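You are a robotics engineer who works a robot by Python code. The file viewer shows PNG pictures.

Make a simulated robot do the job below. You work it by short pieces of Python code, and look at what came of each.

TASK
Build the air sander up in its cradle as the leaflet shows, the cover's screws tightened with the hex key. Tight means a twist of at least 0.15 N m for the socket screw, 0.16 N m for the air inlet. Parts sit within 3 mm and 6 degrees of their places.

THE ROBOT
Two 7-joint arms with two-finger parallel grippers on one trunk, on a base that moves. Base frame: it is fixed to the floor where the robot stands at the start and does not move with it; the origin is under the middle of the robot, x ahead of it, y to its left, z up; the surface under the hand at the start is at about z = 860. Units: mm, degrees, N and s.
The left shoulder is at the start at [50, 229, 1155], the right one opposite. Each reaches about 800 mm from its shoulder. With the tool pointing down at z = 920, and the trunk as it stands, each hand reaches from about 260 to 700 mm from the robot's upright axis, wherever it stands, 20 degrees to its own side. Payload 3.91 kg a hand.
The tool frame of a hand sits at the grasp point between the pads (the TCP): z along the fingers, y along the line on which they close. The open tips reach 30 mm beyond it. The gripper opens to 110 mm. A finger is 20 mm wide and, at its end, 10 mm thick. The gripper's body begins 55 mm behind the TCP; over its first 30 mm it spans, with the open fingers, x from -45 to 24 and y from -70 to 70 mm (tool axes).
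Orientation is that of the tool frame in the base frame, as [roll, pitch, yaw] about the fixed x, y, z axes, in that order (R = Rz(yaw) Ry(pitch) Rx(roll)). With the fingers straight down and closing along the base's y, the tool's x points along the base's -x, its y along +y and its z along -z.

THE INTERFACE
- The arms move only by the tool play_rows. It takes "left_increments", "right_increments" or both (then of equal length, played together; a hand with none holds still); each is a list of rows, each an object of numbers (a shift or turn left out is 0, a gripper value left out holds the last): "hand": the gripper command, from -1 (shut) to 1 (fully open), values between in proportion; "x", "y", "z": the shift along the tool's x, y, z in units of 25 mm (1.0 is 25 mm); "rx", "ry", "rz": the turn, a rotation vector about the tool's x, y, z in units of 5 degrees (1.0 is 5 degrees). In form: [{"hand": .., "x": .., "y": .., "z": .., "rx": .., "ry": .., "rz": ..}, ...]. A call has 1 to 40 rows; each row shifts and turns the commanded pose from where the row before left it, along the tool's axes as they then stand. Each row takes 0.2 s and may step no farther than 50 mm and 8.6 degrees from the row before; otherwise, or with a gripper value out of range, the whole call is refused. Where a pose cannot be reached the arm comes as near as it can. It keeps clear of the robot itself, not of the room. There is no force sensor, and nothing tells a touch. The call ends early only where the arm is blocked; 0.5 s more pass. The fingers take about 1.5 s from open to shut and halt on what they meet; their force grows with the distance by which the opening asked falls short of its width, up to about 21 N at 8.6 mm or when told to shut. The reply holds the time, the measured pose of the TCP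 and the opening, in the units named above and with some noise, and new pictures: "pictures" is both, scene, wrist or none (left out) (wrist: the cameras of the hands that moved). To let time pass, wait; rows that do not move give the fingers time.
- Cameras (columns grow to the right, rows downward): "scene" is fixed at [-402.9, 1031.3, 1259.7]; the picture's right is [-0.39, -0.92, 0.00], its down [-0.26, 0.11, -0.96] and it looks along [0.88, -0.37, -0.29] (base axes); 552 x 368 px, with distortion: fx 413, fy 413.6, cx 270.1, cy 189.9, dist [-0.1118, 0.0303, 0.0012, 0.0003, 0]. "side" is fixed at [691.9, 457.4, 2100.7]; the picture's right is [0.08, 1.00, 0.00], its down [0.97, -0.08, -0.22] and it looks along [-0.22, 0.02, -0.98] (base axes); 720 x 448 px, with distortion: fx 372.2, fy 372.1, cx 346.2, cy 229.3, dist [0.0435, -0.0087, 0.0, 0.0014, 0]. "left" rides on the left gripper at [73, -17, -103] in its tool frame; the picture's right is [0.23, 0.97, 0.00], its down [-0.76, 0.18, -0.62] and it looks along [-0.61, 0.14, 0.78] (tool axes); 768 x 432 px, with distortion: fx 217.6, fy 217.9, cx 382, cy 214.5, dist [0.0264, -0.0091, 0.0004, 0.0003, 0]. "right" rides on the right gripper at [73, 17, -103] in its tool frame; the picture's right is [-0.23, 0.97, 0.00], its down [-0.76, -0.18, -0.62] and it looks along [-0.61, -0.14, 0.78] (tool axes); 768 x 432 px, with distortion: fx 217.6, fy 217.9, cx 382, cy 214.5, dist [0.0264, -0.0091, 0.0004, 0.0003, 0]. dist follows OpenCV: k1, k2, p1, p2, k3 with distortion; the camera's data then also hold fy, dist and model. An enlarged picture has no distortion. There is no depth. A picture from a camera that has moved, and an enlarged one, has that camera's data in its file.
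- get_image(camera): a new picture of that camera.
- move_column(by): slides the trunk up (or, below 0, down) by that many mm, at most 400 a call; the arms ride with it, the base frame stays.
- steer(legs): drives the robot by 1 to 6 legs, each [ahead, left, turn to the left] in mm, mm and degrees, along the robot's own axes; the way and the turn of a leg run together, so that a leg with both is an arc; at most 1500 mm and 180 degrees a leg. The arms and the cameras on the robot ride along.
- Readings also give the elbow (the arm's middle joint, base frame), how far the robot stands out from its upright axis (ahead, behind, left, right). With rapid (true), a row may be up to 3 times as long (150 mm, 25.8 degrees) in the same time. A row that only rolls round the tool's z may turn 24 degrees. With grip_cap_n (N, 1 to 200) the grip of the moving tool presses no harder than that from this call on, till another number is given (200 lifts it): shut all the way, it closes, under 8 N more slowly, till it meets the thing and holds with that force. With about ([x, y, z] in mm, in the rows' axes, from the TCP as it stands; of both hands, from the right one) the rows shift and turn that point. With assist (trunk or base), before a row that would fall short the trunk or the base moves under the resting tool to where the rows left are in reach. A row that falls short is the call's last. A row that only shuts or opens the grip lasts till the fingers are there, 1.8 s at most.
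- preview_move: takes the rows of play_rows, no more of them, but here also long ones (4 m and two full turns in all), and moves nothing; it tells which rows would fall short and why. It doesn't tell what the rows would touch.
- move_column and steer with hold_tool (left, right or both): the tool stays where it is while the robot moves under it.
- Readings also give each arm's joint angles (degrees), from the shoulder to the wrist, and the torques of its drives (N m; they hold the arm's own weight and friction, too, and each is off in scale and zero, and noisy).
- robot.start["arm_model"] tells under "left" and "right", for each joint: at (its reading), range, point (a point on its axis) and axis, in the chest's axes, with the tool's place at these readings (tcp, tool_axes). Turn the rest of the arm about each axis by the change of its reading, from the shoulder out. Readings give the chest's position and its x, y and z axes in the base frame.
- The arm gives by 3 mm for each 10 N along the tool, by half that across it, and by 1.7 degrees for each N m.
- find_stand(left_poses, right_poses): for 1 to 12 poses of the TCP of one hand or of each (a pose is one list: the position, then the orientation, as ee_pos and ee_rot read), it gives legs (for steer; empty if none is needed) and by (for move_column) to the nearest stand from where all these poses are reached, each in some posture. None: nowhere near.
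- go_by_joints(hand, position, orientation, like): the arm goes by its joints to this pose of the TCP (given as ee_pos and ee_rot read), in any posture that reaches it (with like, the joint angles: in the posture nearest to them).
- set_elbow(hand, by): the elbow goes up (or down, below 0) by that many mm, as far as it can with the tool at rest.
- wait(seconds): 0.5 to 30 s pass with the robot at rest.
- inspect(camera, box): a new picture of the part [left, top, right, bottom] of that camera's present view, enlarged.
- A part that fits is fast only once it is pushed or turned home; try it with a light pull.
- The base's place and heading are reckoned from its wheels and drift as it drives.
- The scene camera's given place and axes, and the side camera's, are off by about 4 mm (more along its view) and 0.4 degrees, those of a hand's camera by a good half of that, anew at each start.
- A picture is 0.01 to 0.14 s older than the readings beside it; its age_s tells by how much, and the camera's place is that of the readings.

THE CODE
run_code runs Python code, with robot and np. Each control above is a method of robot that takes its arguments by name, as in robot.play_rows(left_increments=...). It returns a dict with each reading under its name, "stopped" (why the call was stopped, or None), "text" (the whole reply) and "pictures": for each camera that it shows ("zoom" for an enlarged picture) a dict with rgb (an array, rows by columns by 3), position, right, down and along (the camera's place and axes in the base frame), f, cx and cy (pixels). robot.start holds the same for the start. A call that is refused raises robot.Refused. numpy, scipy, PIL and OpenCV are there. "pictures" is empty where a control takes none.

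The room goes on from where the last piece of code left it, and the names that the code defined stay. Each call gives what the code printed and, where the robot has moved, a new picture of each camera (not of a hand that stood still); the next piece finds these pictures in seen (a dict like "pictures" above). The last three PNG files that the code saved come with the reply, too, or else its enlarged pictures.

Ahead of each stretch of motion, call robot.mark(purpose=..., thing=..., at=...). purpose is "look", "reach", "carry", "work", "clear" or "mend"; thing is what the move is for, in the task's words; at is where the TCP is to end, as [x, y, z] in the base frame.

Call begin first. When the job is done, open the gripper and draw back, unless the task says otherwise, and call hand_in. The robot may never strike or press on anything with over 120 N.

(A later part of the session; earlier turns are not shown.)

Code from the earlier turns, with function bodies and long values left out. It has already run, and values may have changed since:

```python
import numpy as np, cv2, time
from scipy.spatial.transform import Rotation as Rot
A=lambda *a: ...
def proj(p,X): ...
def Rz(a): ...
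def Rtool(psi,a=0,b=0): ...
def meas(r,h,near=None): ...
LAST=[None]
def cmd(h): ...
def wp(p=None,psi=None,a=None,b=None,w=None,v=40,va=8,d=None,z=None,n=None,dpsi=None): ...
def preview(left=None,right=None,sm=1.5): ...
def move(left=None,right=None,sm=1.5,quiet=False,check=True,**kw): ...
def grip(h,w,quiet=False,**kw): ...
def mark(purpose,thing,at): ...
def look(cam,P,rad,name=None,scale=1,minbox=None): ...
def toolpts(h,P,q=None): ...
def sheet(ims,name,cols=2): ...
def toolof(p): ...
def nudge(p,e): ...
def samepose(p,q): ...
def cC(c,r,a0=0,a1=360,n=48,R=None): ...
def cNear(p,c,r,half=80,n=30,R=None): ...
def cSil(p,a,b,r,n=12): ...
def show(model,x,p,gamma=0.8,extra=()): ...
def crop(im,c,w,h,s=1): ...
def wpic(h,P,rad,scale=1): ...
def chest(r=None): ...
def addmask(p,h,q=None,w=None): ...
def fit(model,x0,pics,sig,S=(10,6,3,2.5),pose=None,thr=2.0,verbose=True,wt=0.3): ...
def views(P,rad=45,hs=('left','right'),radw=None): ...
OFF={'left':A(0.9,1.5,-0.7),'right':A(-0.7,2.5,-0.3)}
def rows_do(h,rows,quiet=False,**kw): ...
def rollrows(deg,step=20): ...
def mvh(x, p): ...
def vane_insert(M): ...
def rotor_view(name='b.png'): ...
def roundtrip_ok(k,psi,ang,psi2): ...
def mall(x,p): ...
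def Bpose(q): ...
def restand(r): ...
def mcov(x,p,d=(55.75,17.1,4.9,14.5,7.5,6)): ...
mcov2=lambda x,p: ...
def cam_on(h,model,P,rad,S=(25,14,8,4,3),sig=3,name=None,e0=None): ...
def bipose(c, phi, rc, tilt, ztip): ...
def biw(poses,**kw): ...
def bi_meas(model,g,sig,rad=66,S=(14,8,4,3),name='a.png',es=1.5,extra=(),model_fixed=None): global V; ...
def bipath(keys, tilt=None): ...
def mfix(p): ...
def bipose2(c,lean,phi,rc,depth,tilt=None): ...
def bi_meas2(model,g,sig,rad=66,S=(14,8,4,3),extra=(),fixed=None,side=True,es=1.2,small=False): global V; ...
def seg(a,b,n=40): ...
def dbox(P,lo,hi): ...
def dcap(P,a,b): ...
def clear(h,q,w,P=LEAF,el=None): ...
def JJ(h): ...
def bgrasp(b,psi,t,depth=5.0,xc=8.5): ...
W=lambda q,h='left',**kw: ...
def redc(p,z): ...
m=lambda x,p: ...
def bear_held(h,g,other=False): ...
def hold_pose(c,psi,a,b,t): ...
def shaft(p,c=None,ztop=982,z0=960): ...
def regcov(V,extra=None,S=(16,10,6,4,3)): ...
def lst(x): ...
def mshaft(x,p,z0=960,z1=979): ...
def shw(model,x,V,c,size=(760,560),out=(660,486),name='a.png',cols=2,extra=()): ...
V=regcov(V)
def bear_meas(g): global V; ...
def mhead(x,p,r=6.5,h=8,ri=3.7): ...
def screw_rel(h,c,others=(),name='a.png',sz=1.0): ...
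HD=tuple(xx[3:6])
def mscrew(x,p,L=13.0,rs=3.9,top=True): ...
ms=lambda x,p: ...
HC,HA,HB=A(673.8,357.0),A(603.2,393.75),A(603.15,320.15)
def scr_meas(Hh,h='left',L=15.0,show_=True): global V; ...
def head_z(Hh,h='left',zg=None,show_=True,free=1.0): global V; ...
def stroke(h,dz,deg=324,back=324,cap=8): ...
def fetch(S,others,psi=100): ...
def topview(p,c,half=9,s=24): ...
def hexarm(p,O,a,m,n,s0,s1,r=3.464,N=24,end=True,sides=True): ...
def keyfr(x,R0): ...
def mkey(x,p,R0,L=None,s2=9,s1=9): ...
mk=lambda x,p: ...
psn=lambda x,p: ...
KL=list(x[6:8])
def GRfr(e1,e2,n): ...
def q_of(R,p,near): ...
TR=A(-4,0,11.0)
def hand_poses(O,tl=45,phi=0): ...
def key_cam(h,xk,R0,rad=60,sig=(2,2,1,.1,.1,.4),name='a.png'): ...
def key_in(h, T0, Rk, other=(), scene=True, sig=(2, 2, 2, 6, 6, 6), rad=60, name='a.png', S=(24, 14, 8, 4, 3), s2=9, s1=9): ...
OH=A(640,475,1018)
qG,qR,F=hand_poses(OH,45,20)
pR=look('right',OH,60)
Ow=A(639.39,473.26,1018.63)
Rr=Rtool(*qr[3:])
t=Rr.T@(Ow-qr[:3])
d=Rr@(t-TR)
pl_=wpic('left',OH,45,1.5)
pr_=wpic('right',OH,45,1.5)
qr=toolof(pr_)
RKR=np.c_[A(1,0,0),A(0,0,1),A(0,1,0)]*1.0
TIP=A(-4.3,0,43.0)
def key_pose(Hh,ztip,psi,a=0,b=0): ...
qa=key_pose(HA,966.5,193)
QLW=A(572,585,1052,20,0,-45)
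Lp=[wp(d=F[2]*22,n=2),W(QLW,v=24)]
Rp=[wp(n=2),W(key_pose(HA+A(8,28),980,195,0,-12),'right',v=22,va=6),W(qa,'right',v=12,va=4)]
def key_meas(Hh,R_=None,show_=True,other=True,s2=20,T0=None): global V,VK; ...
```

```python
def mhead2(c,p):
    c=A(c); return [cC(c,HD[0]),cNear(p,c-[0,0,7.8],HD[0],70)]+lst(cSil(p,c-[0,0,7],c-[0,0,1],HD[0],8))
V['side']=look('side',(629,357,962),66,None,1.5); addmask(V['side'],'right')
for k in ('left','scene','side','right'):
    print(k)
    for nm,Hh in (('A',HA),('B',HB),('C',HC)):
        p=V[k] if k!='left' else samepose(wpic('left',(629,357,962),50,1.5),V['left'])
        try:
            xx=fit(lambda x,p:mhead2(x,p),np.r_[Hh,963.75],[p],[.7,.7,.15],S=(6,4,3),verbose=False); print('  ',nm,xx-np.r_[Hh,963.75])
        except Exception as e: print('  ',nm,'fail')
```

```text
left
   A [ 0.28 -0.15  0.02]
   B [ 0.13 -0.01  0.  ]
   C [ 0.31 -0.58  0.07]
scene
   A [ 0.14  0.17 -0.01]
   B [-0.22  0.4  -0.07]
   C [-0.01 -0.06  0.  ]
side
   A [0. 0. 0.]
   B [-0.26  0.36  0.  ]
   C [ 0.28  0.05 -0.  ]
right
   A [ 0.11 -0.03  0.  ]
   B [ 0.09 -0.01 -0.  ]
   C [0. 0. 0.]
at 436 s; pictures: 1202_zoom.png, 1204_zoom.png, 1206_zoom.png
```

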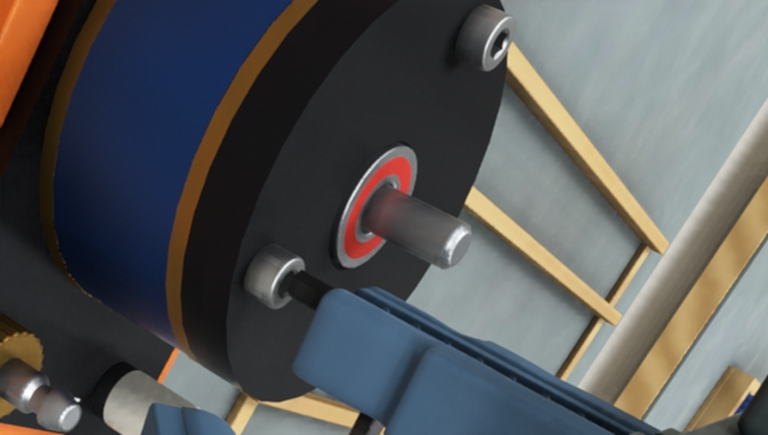

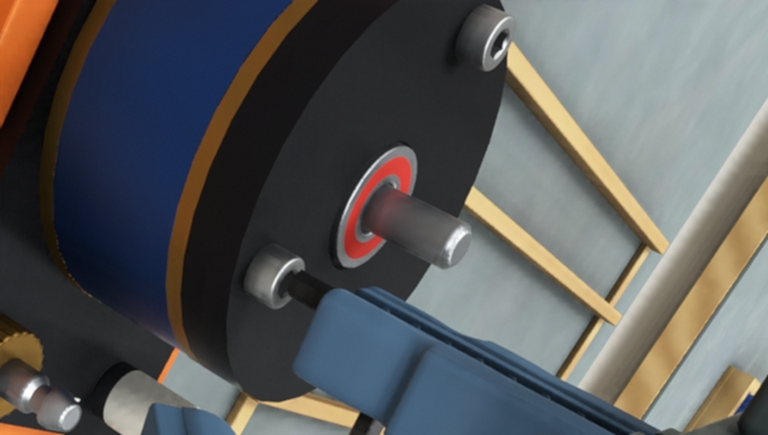

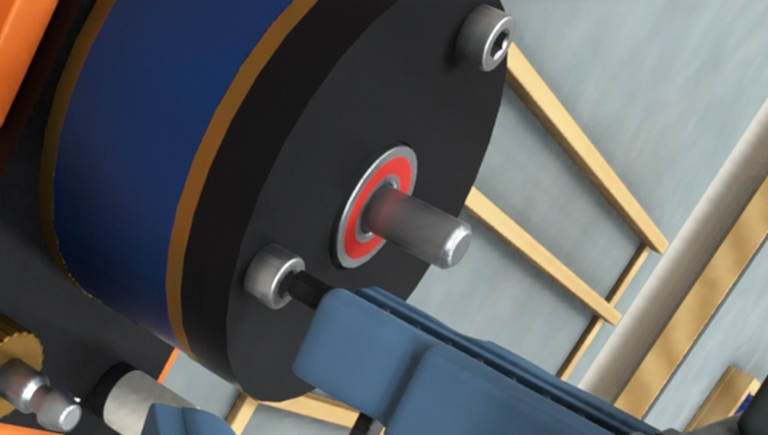

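```python
TIP=A(-4.9,0.1,43.4); HA2=A(603.4,393.9)
move(right=[wp(d=(-0.85,-0.2,-0.8),n=2),wp(d=(0,0,-5.2),n=4)],sm=0.7)
x,az=key_meas(HA2)
```

```text
t=437.3 right cmd [ 599.66  390.48 1003.9   193.     -0.      0.  ] err [-0.49 -0.88  0.1   0.14  0.2  -0.2 ] w 5.5 
    j [ 93.  -17.  -84.7  85.1  92.6 -94.3  89.4] tq [14.82  1.44  8.4   0.61  0.1   0.23  0.21]
left tool-cmd [ 0.38  4.51 -0.16 -0.18  0.01 -0.12]
right tool-cmd [-1.07  2.04  0.41  0.21  0.12 -0.25]
tip [603.42 393.79 961.27] off [ 0.02 -0.11] az 193.13 vs hand -0.08 axis [ 0.02  0.01 -1.  ] tip in tool [-5.07 -0.06 43.02]
at 437 s; pictures: scene, right, side, a.png
```

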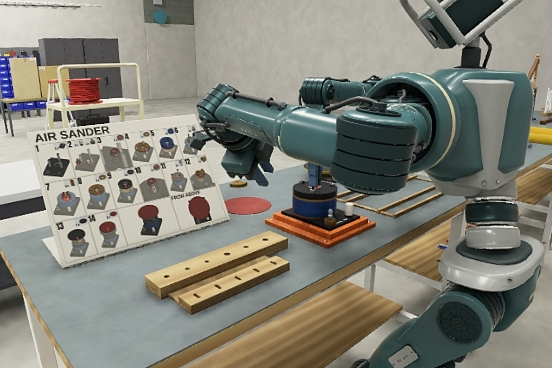

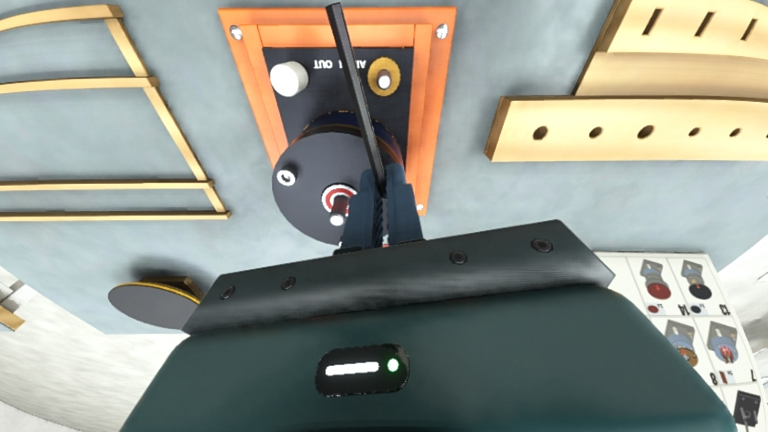

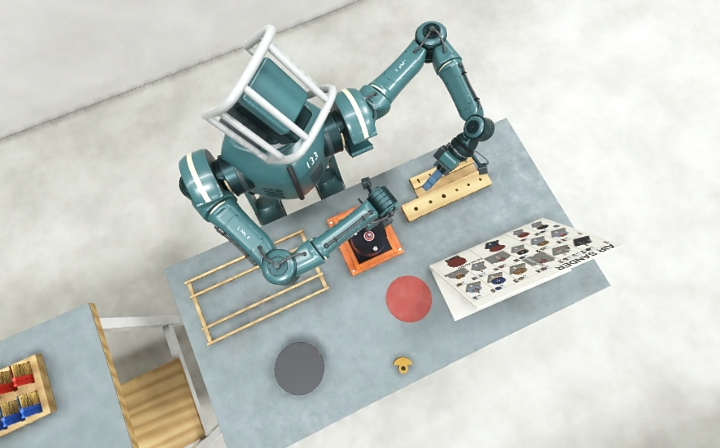

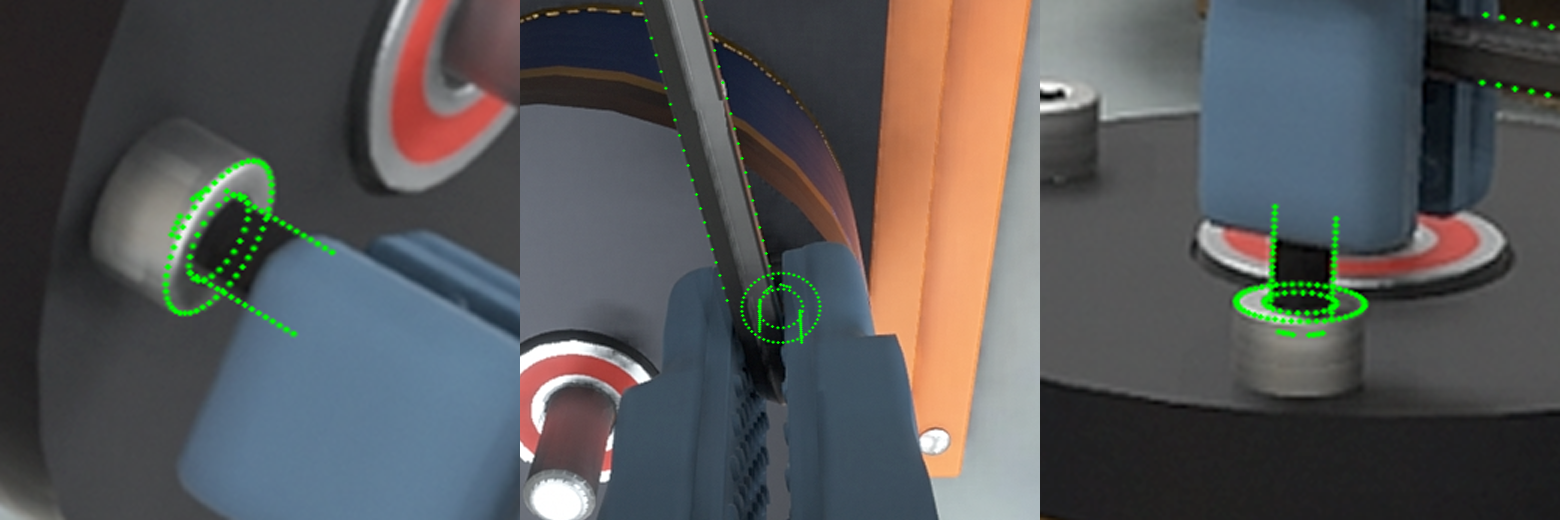

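```python
def krows(deg,step=8.0,dz=0):
    n=int(np.ceil(abs(deg)/step)); dl=deg/n; c=A(TIP[0],TIP[1],0); s=c-Rz(dl)@c
    return [dict(x=float(s[0]/25),y=float(s[1]/25),z=float(dz/n/25),rz=float(dl/5))]*n
def kturn(deg,step=8.0,dz=0,pre=[]):
    r=rows_do('right',pre+krows(deg,step,dz),quiet=True); q=meas(r,'right')
    print('psi %.1f'%cmd('right')[3],'tq7',r['right_joint torques'][6],'yawerr %.2f'%((q[3]-cmd('right')[3]+180)%360-180),'w',r['right_width'],'dpos',q[:3]-cmd('right')[:3],'tq',r['right_joint torques'][:6]); return r['right_joint torques'][6]
mark('work','socket screw (hex key)',cmd('right')[:3])
t7=kturn(24,pre=[{'z':1.5/25}])
x,az=key_meas(HA2)
```

```text
psi 169.0 tq7 0.25 yawerr 0.04 w 5.5 dpos [-0.96 -0.28  0.8 ] tq [15.15, 1.23, 8.16, -0.67, 0.19, 0.04]
left tool-cmd [ 0.43  4.62 -0.24 -0.19  0.03 -0.14]
right tool-cmd [-1.19  2.2   0.34  0.13 -0.16 -0.11]
tip [603.71 393.73 959.42] off [ 0.31 -0.17] az 168.93 vs hand -0.19 axis [ 0.02 -0.   -1.  ] tip in tool [-5.29 -0.05 43.33]
at 439 s; pictures: scene, right, side, a.png
```

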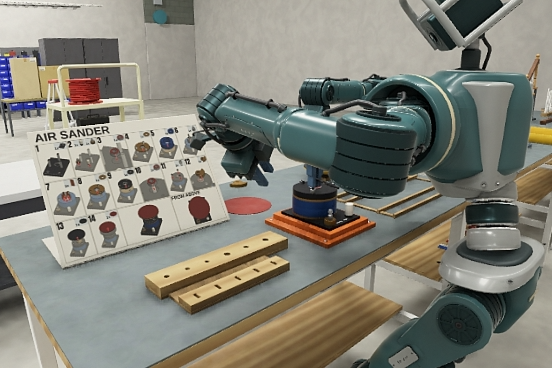

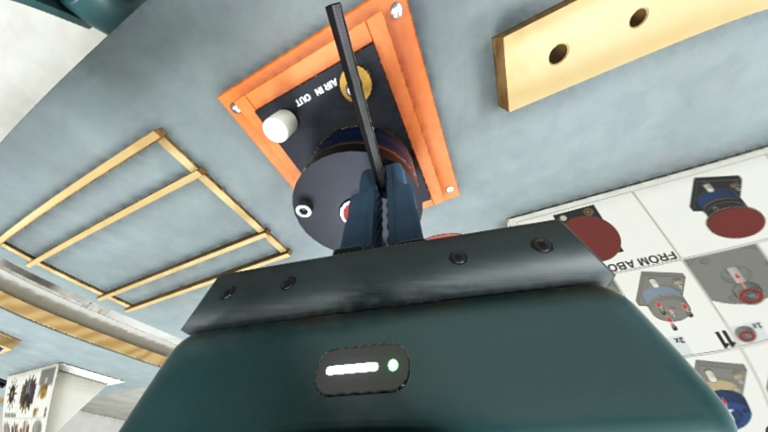

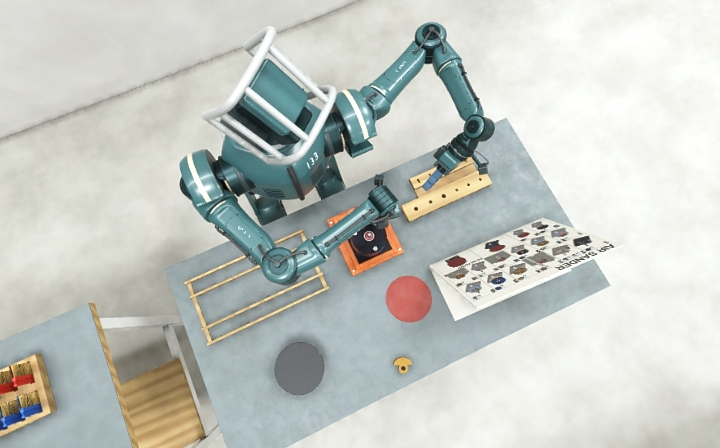

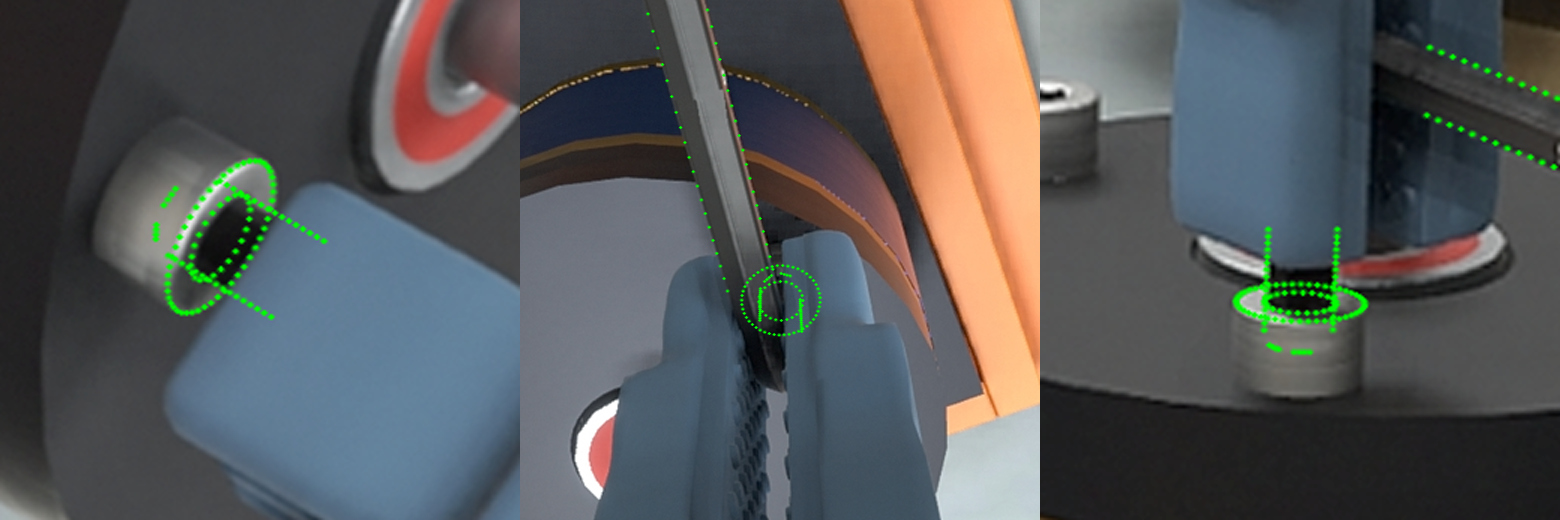

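```python
def twist():
    q0=cmd('right')+np.r_[OFF['right'],0,0,0]; P=wpic('right',toolpts('right',(40,0,11),q0),55,1); q=toolof(P); R=Rtool(*q[3:]); R0=R@RKR
    O=q[:3]+R@(TIP-A(0,0,KL[1]))
    def m(x,p):
        xx=np.r_[O+R@A(0,x[1],x[2]),R[:,2]*x[0]]; Ok,e1,e2,n=keyfr(xx,R0); return hexarm(p,Ok,e1,e2,n,20,KL[0],N=40,end=False)
    x=fit(m,[TW[0],0,0],[P],[6,.5,.5],S=(30,16,8,4,3),verbose=False); TW[0]=x[0]; return x
TW=[0.]; print(twist())
for i in range(7):
    t7=kturn(14); tw=twist(); print('   twist',tw)
    if abs(t7-0.22)>0.09 or abs(tw[0])>1.5: break
```

```text
[ 0.09 -0.02  0.  ]
psi 155.0 tq7 0.22 yawerr 0.04 w 5.5 dpos [0.19 0.7  1.5 ] tq [14.78, 1.43, 8.05, -0.42, 0.09, 0.08]
   twist [ 0.12 -0.03 -0.02]
psi 141.0 tq7 0.29 yawerr -0.16 w 5.5 dpos [ 0.33 -0.27  2.1 ] tq [16.02, 2.1, 8.0, 0.09, 0.11, 0.2]
   twist [ 0.06 -0.02  0.  ]
psi 127.0 tq7 0.28 yawerr -0.06 w 5.5 dpos [-0.2   0.04  1.3 ] tq [15.55, 2.44, 8.48, -0.21, -0.18, 0.37]
   twist [ 0.04 -0.03  0.02]
psi 113.0 tq7 0.28 yawerr 0.04 w 5.5 dpos [-0.07  0.29  1.3 ] tq [15.63, 1.64, 8.45, 0.2, 0.14, 0.34]
   twist [ 0.06 -0.05  0.02]
psi 99.0 tq7 0.19 yawerr -0.36 w 5.5 dpos [-1.65  0.2   1.4 ] tq [13.0, 6.08, 6.66, -3.32, 0.29, 0.08]
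   twist [ 0.15 -0.06  0.02]
Traceback (most recent call last):
  File "code142", line 9, in <module>
    t7=kturn(14); tw=twist(); print('   twist',tw)
  File "code141", line 5, in kturn
    r=rows_do('right',pre+krows(deg,step,dz),quiet=True); q=meas(r,'right')
  File "code43", line 6, in rows_do
    if 'every row is in reach' not in pv['text']: raise RuntimeError('preview: '+pv['text'])
                                                  ^^^^^^^^^^^^^^^^^^^^^^^^^^^^^^^^^^^^^^^^^^
RuntimeError: preview: right hand would fall short: row 1, 2 (row 1: the arm would meet the robot's body; short by 1.0 mm and 7.0 degrees; another posture of the arm reaches the last pose; with assist the robot looks for a place from which the rows are in reach)
at 443 s; pictures: scene, right, side, 1246_zoom.png, 1250_zoom.png, 1254_zoom.png
```

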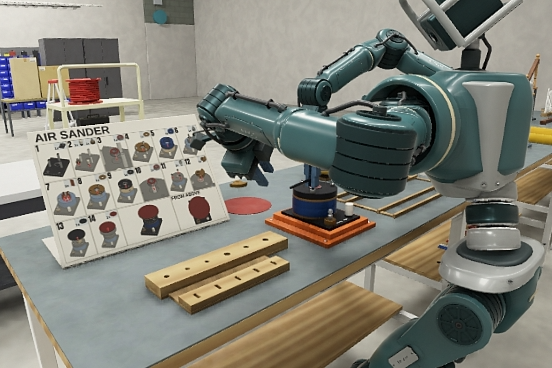

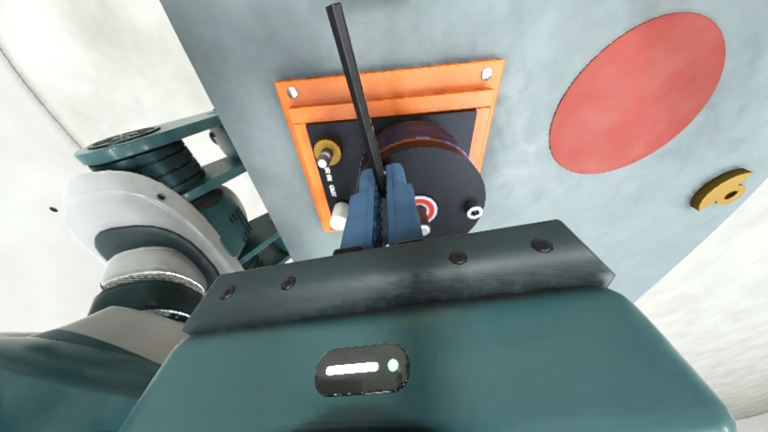

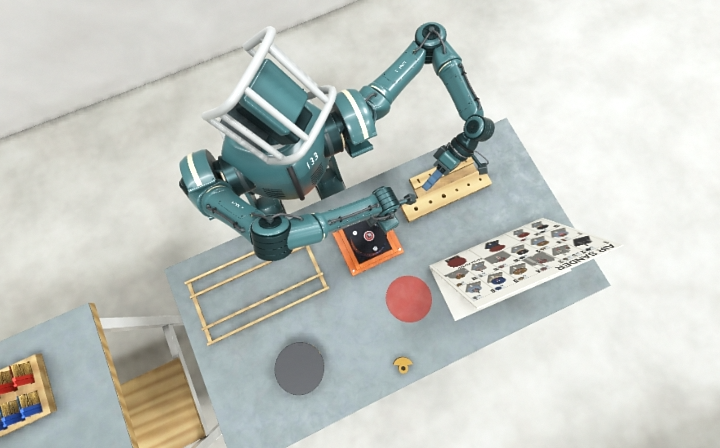

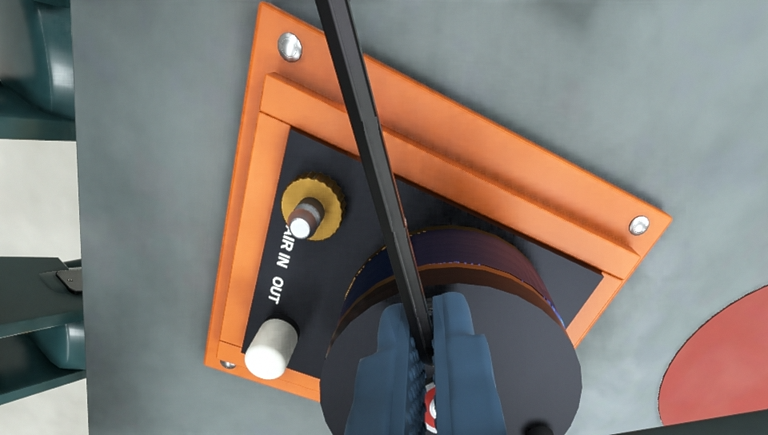

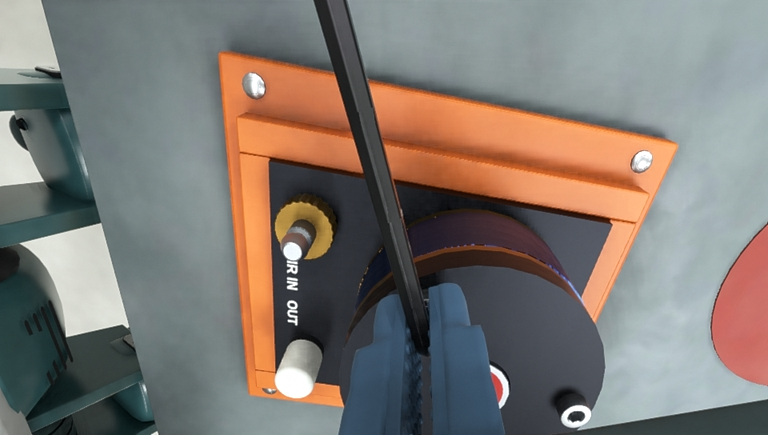

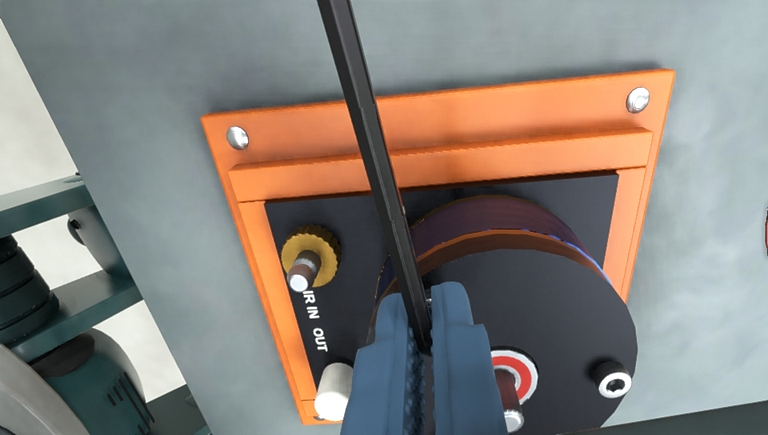

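```python
r=LAST[0]; print(r['right_joint angles'],r['right_elbow'],r['left_joint angles'],chest()[1])
x,az=key_meas(HA2)
p=V['scene']; xx=fit(lambda x,p:mhead2(x,p)[1:],np.r_[HA2,963.75],[p],[.3,.3,1],S=(6,4,3)); 
for Hh in (HB,HC): fit(lambda x,p:mhead2(x,p)[1:],np.r_[Hh,963.75],[p],[.3,.3,1],S=(6,4,3))
QLW2=A(585,660,1045,42,0,-42)
print(preview(left=[W(QLW2)]))
```

```text
[122.5, -21.1, -107.8, 83.0, 126.5, -67.5, 173.1] [519.5, 311.7, 1292.6] [86.5, 117.7, -80.0, 124.0, 136.3, -75.3, -157.3] [ 305.08  213.75 1149.2 ]
left tool-cmd [ 0.42  4.38 -0.49 -0.21  0.01 -0.14]
right tool-cmd [-1.12  2.26 -0.18 -0.08  0.32 -0.04]
tip [603.26 394.01 958.62] off [-0.14  0.11] az 98.54 vs hand -0.38 axis [ 0.01 -0.01 -1.  ] tip in tool [-5.07  0.05 43.57]
fit [603.38 393.89 963.47] 
   +- [0.24 0.26 0.18] | n 40 of 46 inl 0.90 med 0.21
fit [603.16 320.16 963.6 ] 
   +- [0.23 0.26 0.19] | n 45 of 46 inl 0.91 med 0.43
fit [673.77 356.99 963.26] 
   +- [0.26 0.26 0.27] | n 28 of 46 inl 0.61 med 0.48
5 rows: every row is in reach
{'stopped': None, 'text': 'every row is in reach', 'every row is in reach': '', 'pictures': {}}
at 443 s; pictures: scene, side, a.png
```

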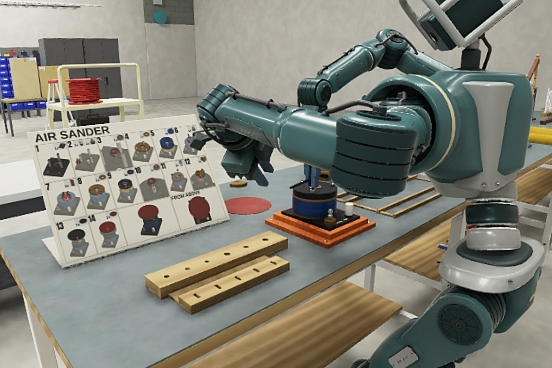

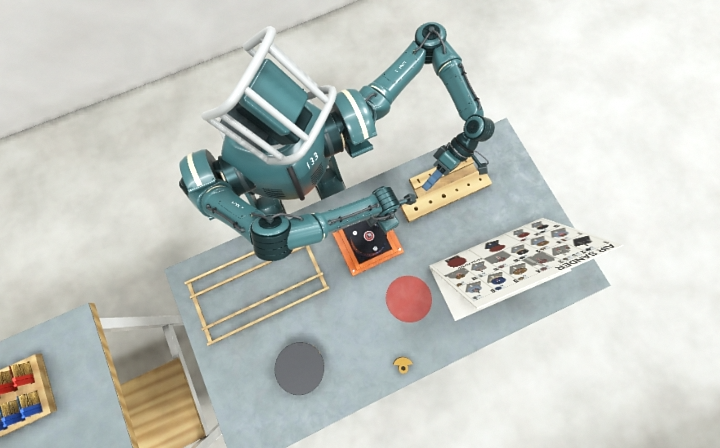

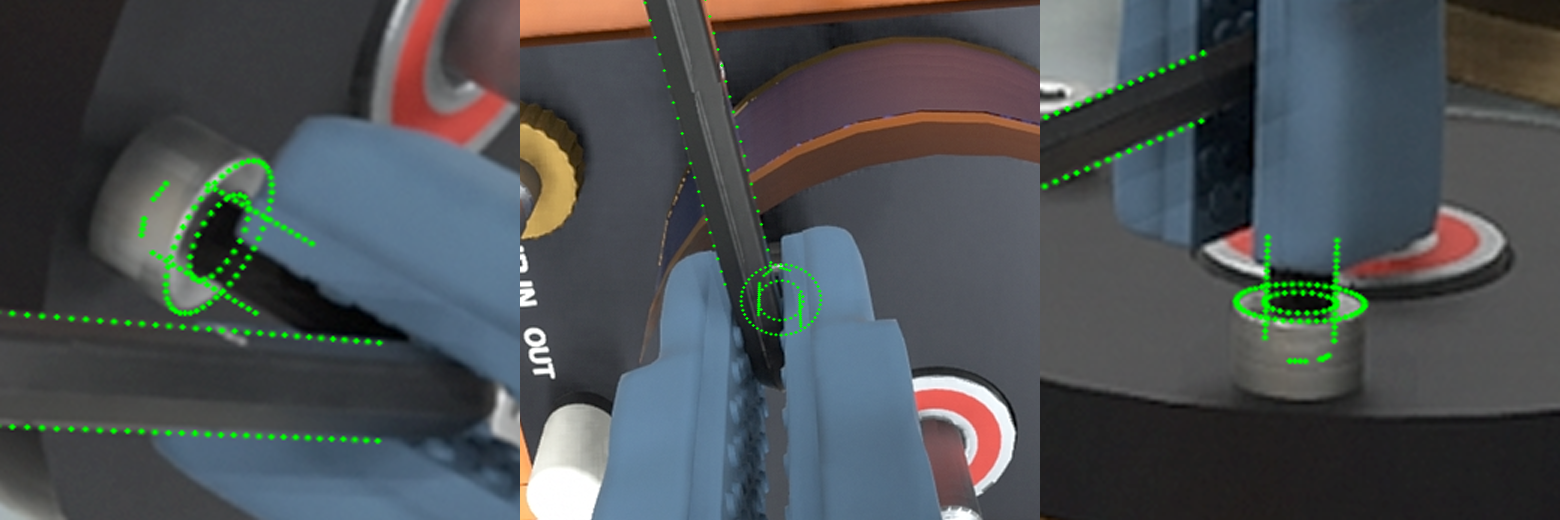

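```python
TIP=A(-5.05,0.0,43.4)
def tipcmd(): return toolpts('right',TIP,cmd('right'))
tA=tipcmd(); print(tA)
def rewind(deg,dxy=(0,0),lift=8,down=0.0):
    t0=tipcmd(); q=cmd('right'); q2=q.copy(); q2[3]+=deg; q2[2]+=lift
    dd=Rtool(*q2[3:]).T@(t0+A(dxy[0],dxy[1],lift-down)-toolpts('right',TIP,q2))
    rows=[{'z':-lift/2/25}]*2+rollrows(-deg,23)+[dict(x=float(dd[0]/50),y=float(dd[1]/50),z=float(dd[2]/50))]*2
    return rows_do('right',rows)
mark('work','socket screw (hex key)',cmd('right')[:3])
rewind(246.5)
print(LAST[0]['right_elbow'])
x,az=key_meas(HA2)
```

```text
[604.34 391.52 959.  ]
t=446.3 right cmd [ 609.23  390.25 1010.4   345.5    -0.      0.  ] err [-0.89  2.48  0.3   0.14 -0.2  -0.1 ] w 5.5 
    j [100.9 -16.8 -89.4  82.9 100.8 -88.8 -65.9] tq [14.96  2.74  8.08 -1.1   0.11  0.09  0.22]
[568.2, 307.2, 1205.3]
left tool-cmd [ 0.6   4.47 -0.32 -0.19  0.03 -0.14]
right tool-cmd [-0.97  2.74  0.23  0.17 -0.02 -0.03]
tip [603.43 394.63 967.33] off [0.03 0.73] az 345.46 vs hand -0.21 axis [-0.02  0.01 -1.  ] tip in tool [-5.07 -0.42 43.3 ]
at 446 s; pictures: scene, right, side, a.png
```

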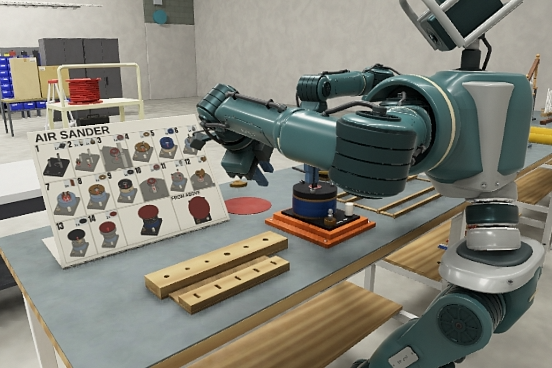

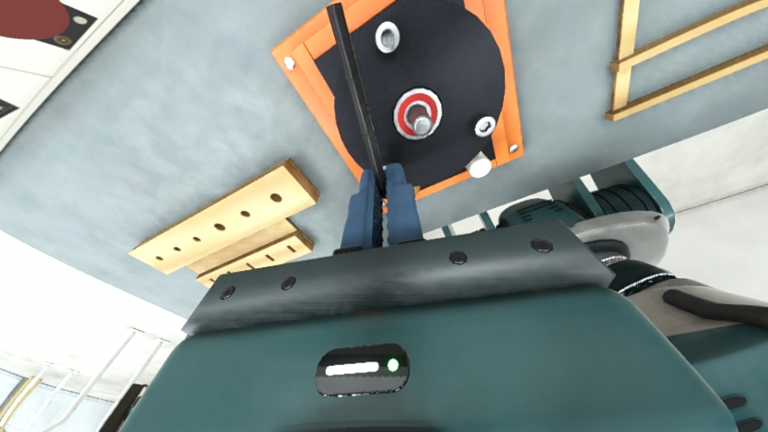

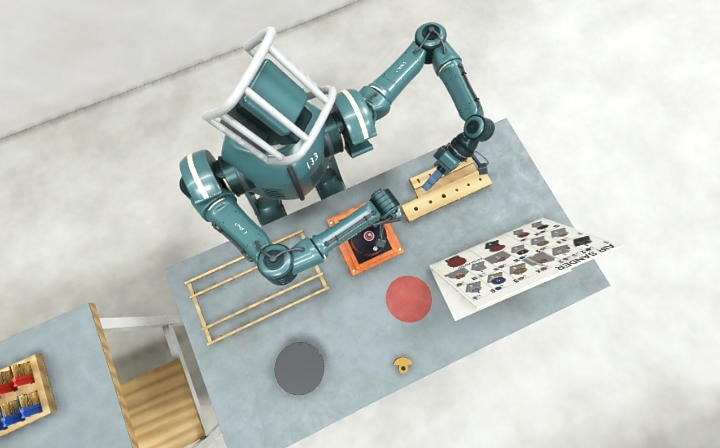

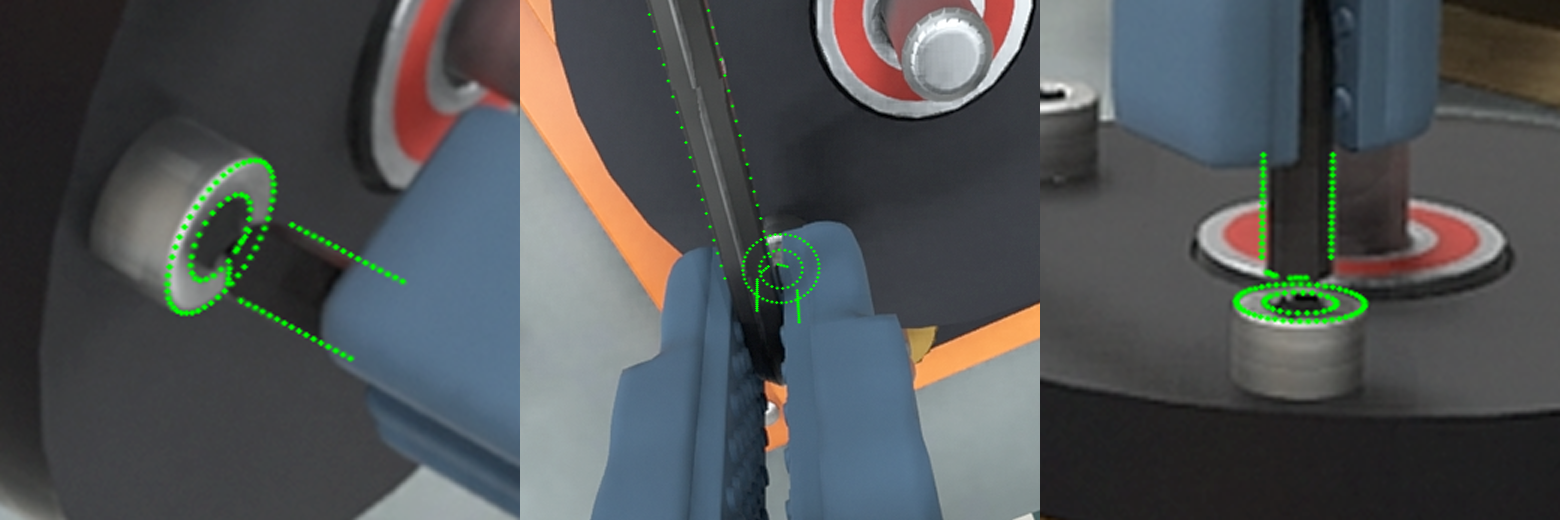

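```python
move(right=[wp(d=(0.05,-0.35,-2.2),n=2),wp(d=(0,0,-5.3),n=4)],sm=0.7)
x,az=key_meas(HA2)
```

```text
t=447.8 right cmd [ 609.28  389.9  1002.9   345.5    -0.      0.  ] err [-1.39  0.34  5.4   0.04 -0.2   0.  ] w 5.5 
    j [100.5 -16.6 -89.7  83.3 100.4 -88.5 -65.7] tq [11.37  1.74  4.66 -0.21 -0.04  0.35  0.23]
left tool-cmd [ 0.38  3.91 -0.34 -0.2   0.06 -0.1 ]
right tool-cmd [-1.37  1.89  4.2   0.17 -0.11 -0.01]
tip [603.06 393.29 964.02] off [-0.34 -0.61] az 345.33 vs hand -0.34 axis [-0.03  0.01 -1.  ] tip in tool [-4.98 -0.25 43.1 ]
at 448 s; pictures: scene, right, side, a.png
```

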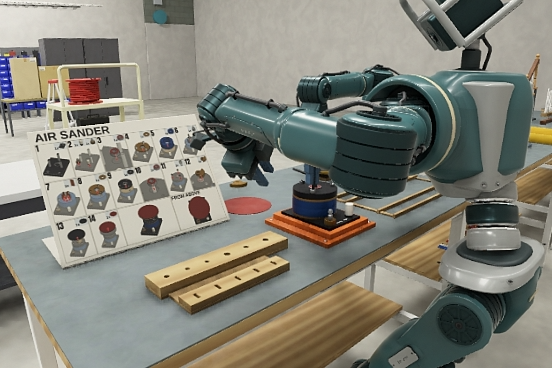

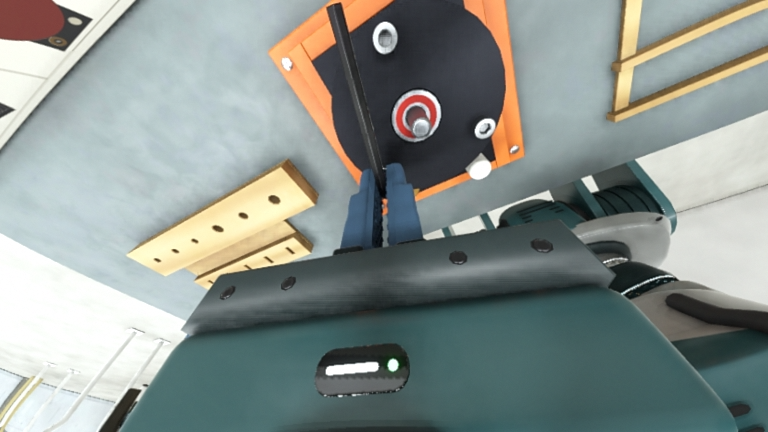

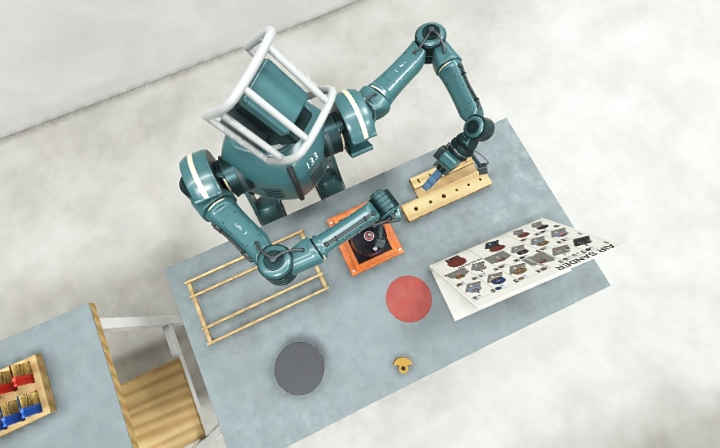

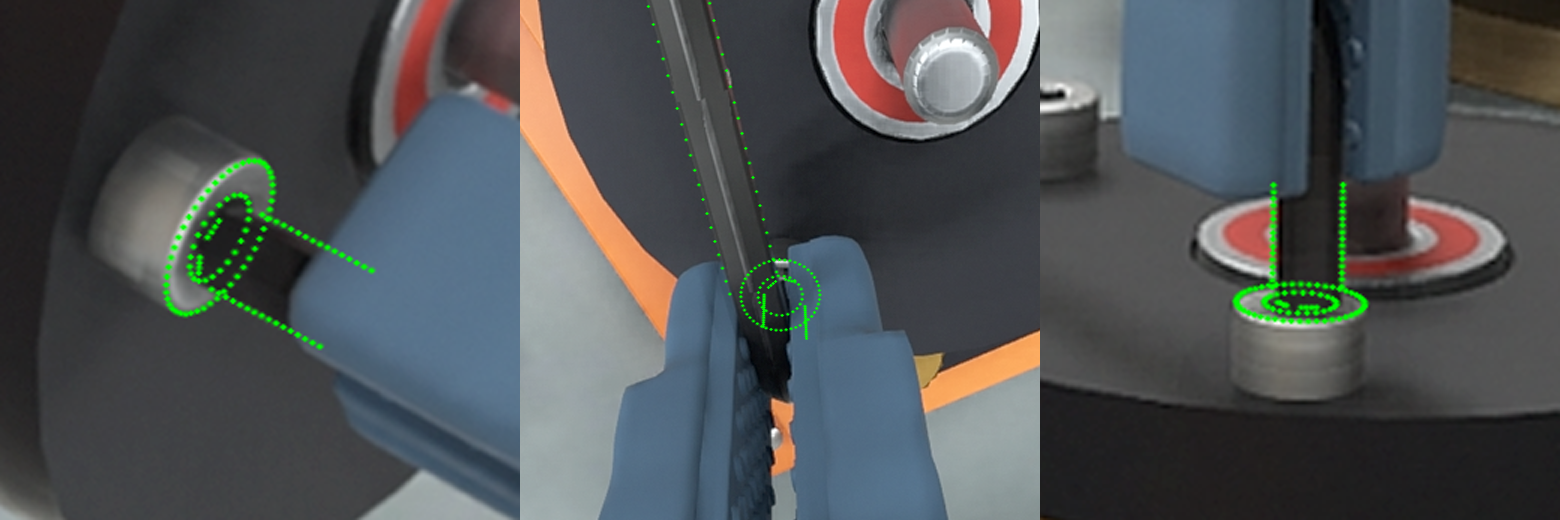

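```python
move(right=[wp(d=(0.1,0.2,2.6),n=2),wp(d=(0.3,0.5,0),n=2)],sm=0.5)
x,az=key_meas(HA2)
```

```text
t=448.9 right cmd [ 609.68  390.6  1005.5   345.5    -0.      0.  ] err [-0.25  1.    1.9   0.04 -0.1  -0.2 ] w 5.5 
    j [100.5 -16.8 -89.7  82.9 100.4 -88.7 -65.7] tq [14.18  1.03  6.57 -0.34  0.16  0.58  0.21]
left tool-cmd [ 0.57  3.87 -0.36 -0.19  0.03 -0.1 ]
right tool-cmd [-1.47  2.24  1.18  0.15  0.05 -0.23]
tip [603.35 394.19 963.57] off [-0.05  0.29] az 345.36 vs hand -0.28 axis [-0.03  0.   -1.  ] tip in tool [-5.07 -0.27 43.1 ]
at 449 s; pictures: scene, side, a.png
```

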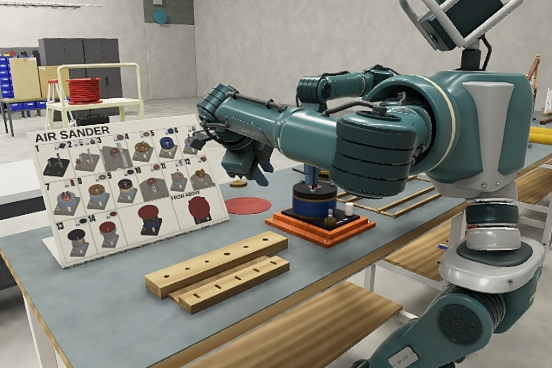

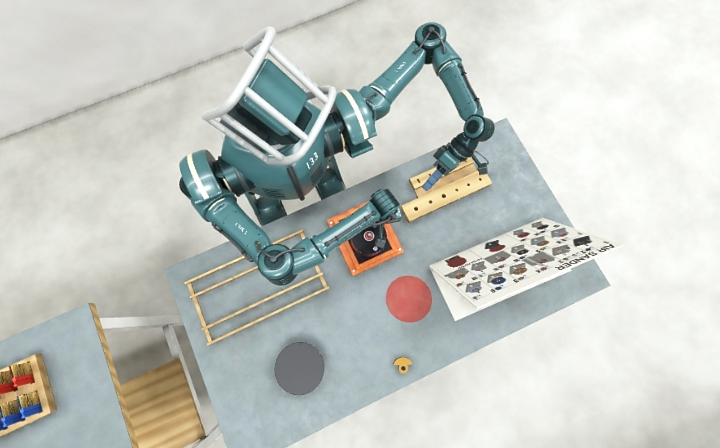

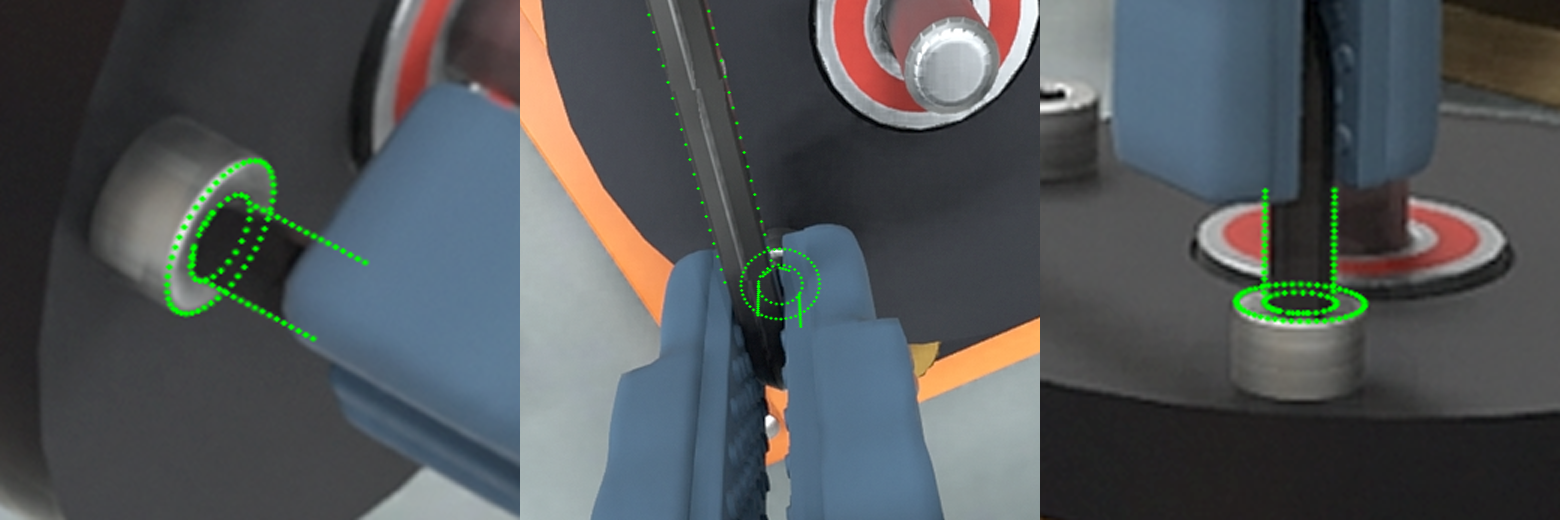

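```python
def handz():
    p=wpic('right',(629,357,962),66,1.5); Vv={'right':p}; 
    import io,contextlib
    with contextlib.redirect_stdout(io.StringIO()): regcov(Vv,extra=lambda p:sum([mhead(np.r_[o,963.6],p,*HD)[:1] for o in (HA2,HB,HC)],[]))
    q=toolof(Vv['right']); return toolpts('right',TIP,q), q-cmd('right')
t7=kturn(9,3,pre=[{'z':0.8/25}]); print(handz())
```

```text
psi 336.5 tq7 0.24 yawerr 0.14 w 5.5 dpos [ 0.58 -1.74  0.4 ] tq [14.91, 2.35, 8.67, -1.28, 0.03, 0.32]
(array([603.62, 393.68, 961.  ]), array([-1.15,  1.61, -0.31,  0.25, -0.13,  0.27]))
at 450 s; pictures: scene, right, side, 1311_zoom.png
```

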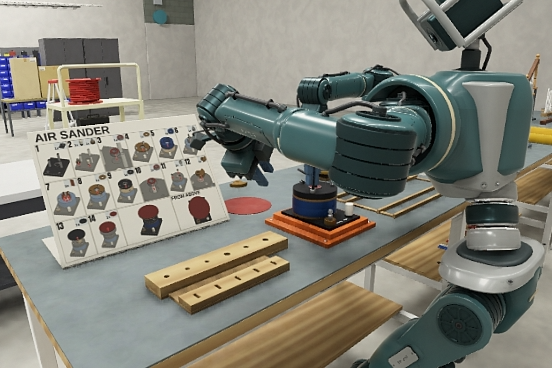

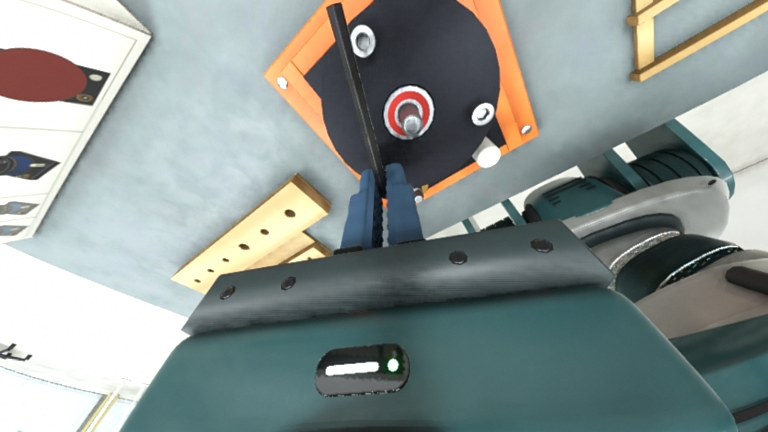

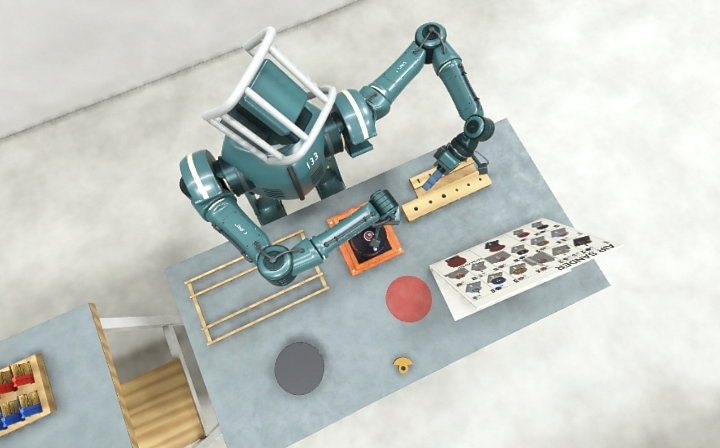

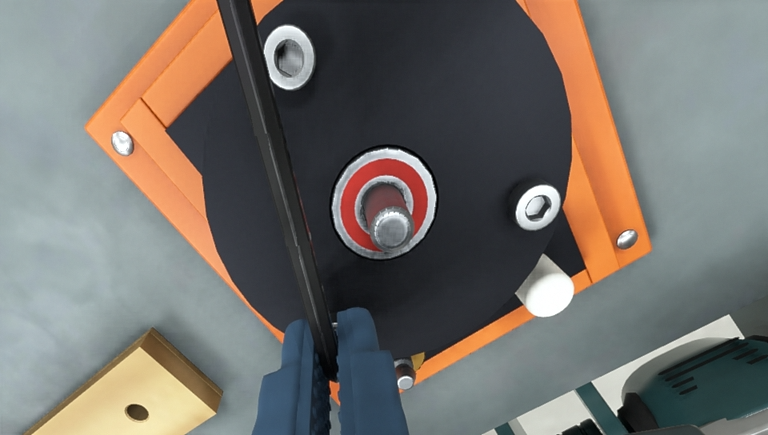

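```python
def until_load(nmax,step=14,pre=[]):
    for i in range(nmax):
        if JJ('right')[6]+step>165: print('limit'); return False
        t7=kturn(step,pre=pre if i==0 else []); tw=twist(); print('   twist',tw)
        if t7-0.22>0.12 or abs(tw[0])>0.8: return True
    return False
print(until_load(10,pre=[{'z':1.9/25}]), handz())
```

```text
psi 322.5 tq7 0.21 yawerr 0.24 w 5.5 dpos [-0.94 -0.45  1.8 ] tq [14.07, 2.16, 6.23, 0.23, 0.31, 0.05]
   twist [0.16 0.   0.01]
psi 308.5 tq7 0.27 yawerr 0.24 w 5.5 dpos [-1.32 -0.09  1.5 ] tq [13.62, 1.74, 7.78, -0.71, 0.25, 0.66]
   twist [ 0.22 -0.05  0.02]
psi 294.5 tq7 0.32 yawerr 0.24 w 5.5 dpos [0.57 0.26 2.1 ] tq [13.74, 2.63, 8.56, -0.97, 0.25, 0.88]
   twist [-0.07  0.09  0.05]
psi 280.5 tq7 0.29 yawerr 0.14 w 5.5 dpos [-0.85  0.17  2.7 ] tq [14.72, 2.51, 6.84, -0.92, 0.16, 0.76]
   twist [-0.58  0.28  0.07]
psi 266.5 tq7 0.35 yawerr 0.14 w 5.5 dpos [ 0.18 -0.32  0.4 ] tq [14.77, 3.84, 6.83, -1.56, 0.06, 0.42]
   twist [-0.58  0.19  0.07]
True (array([603.17, 393.51, 960.5 ]), array([-1.41,  1.76,  1.12,  0.15,  0.18, -0.24]))
at 454 s; pictures: scene, right, side, 1328_zoom.png, 1332_zoom.png, 1334_zoom.png
```

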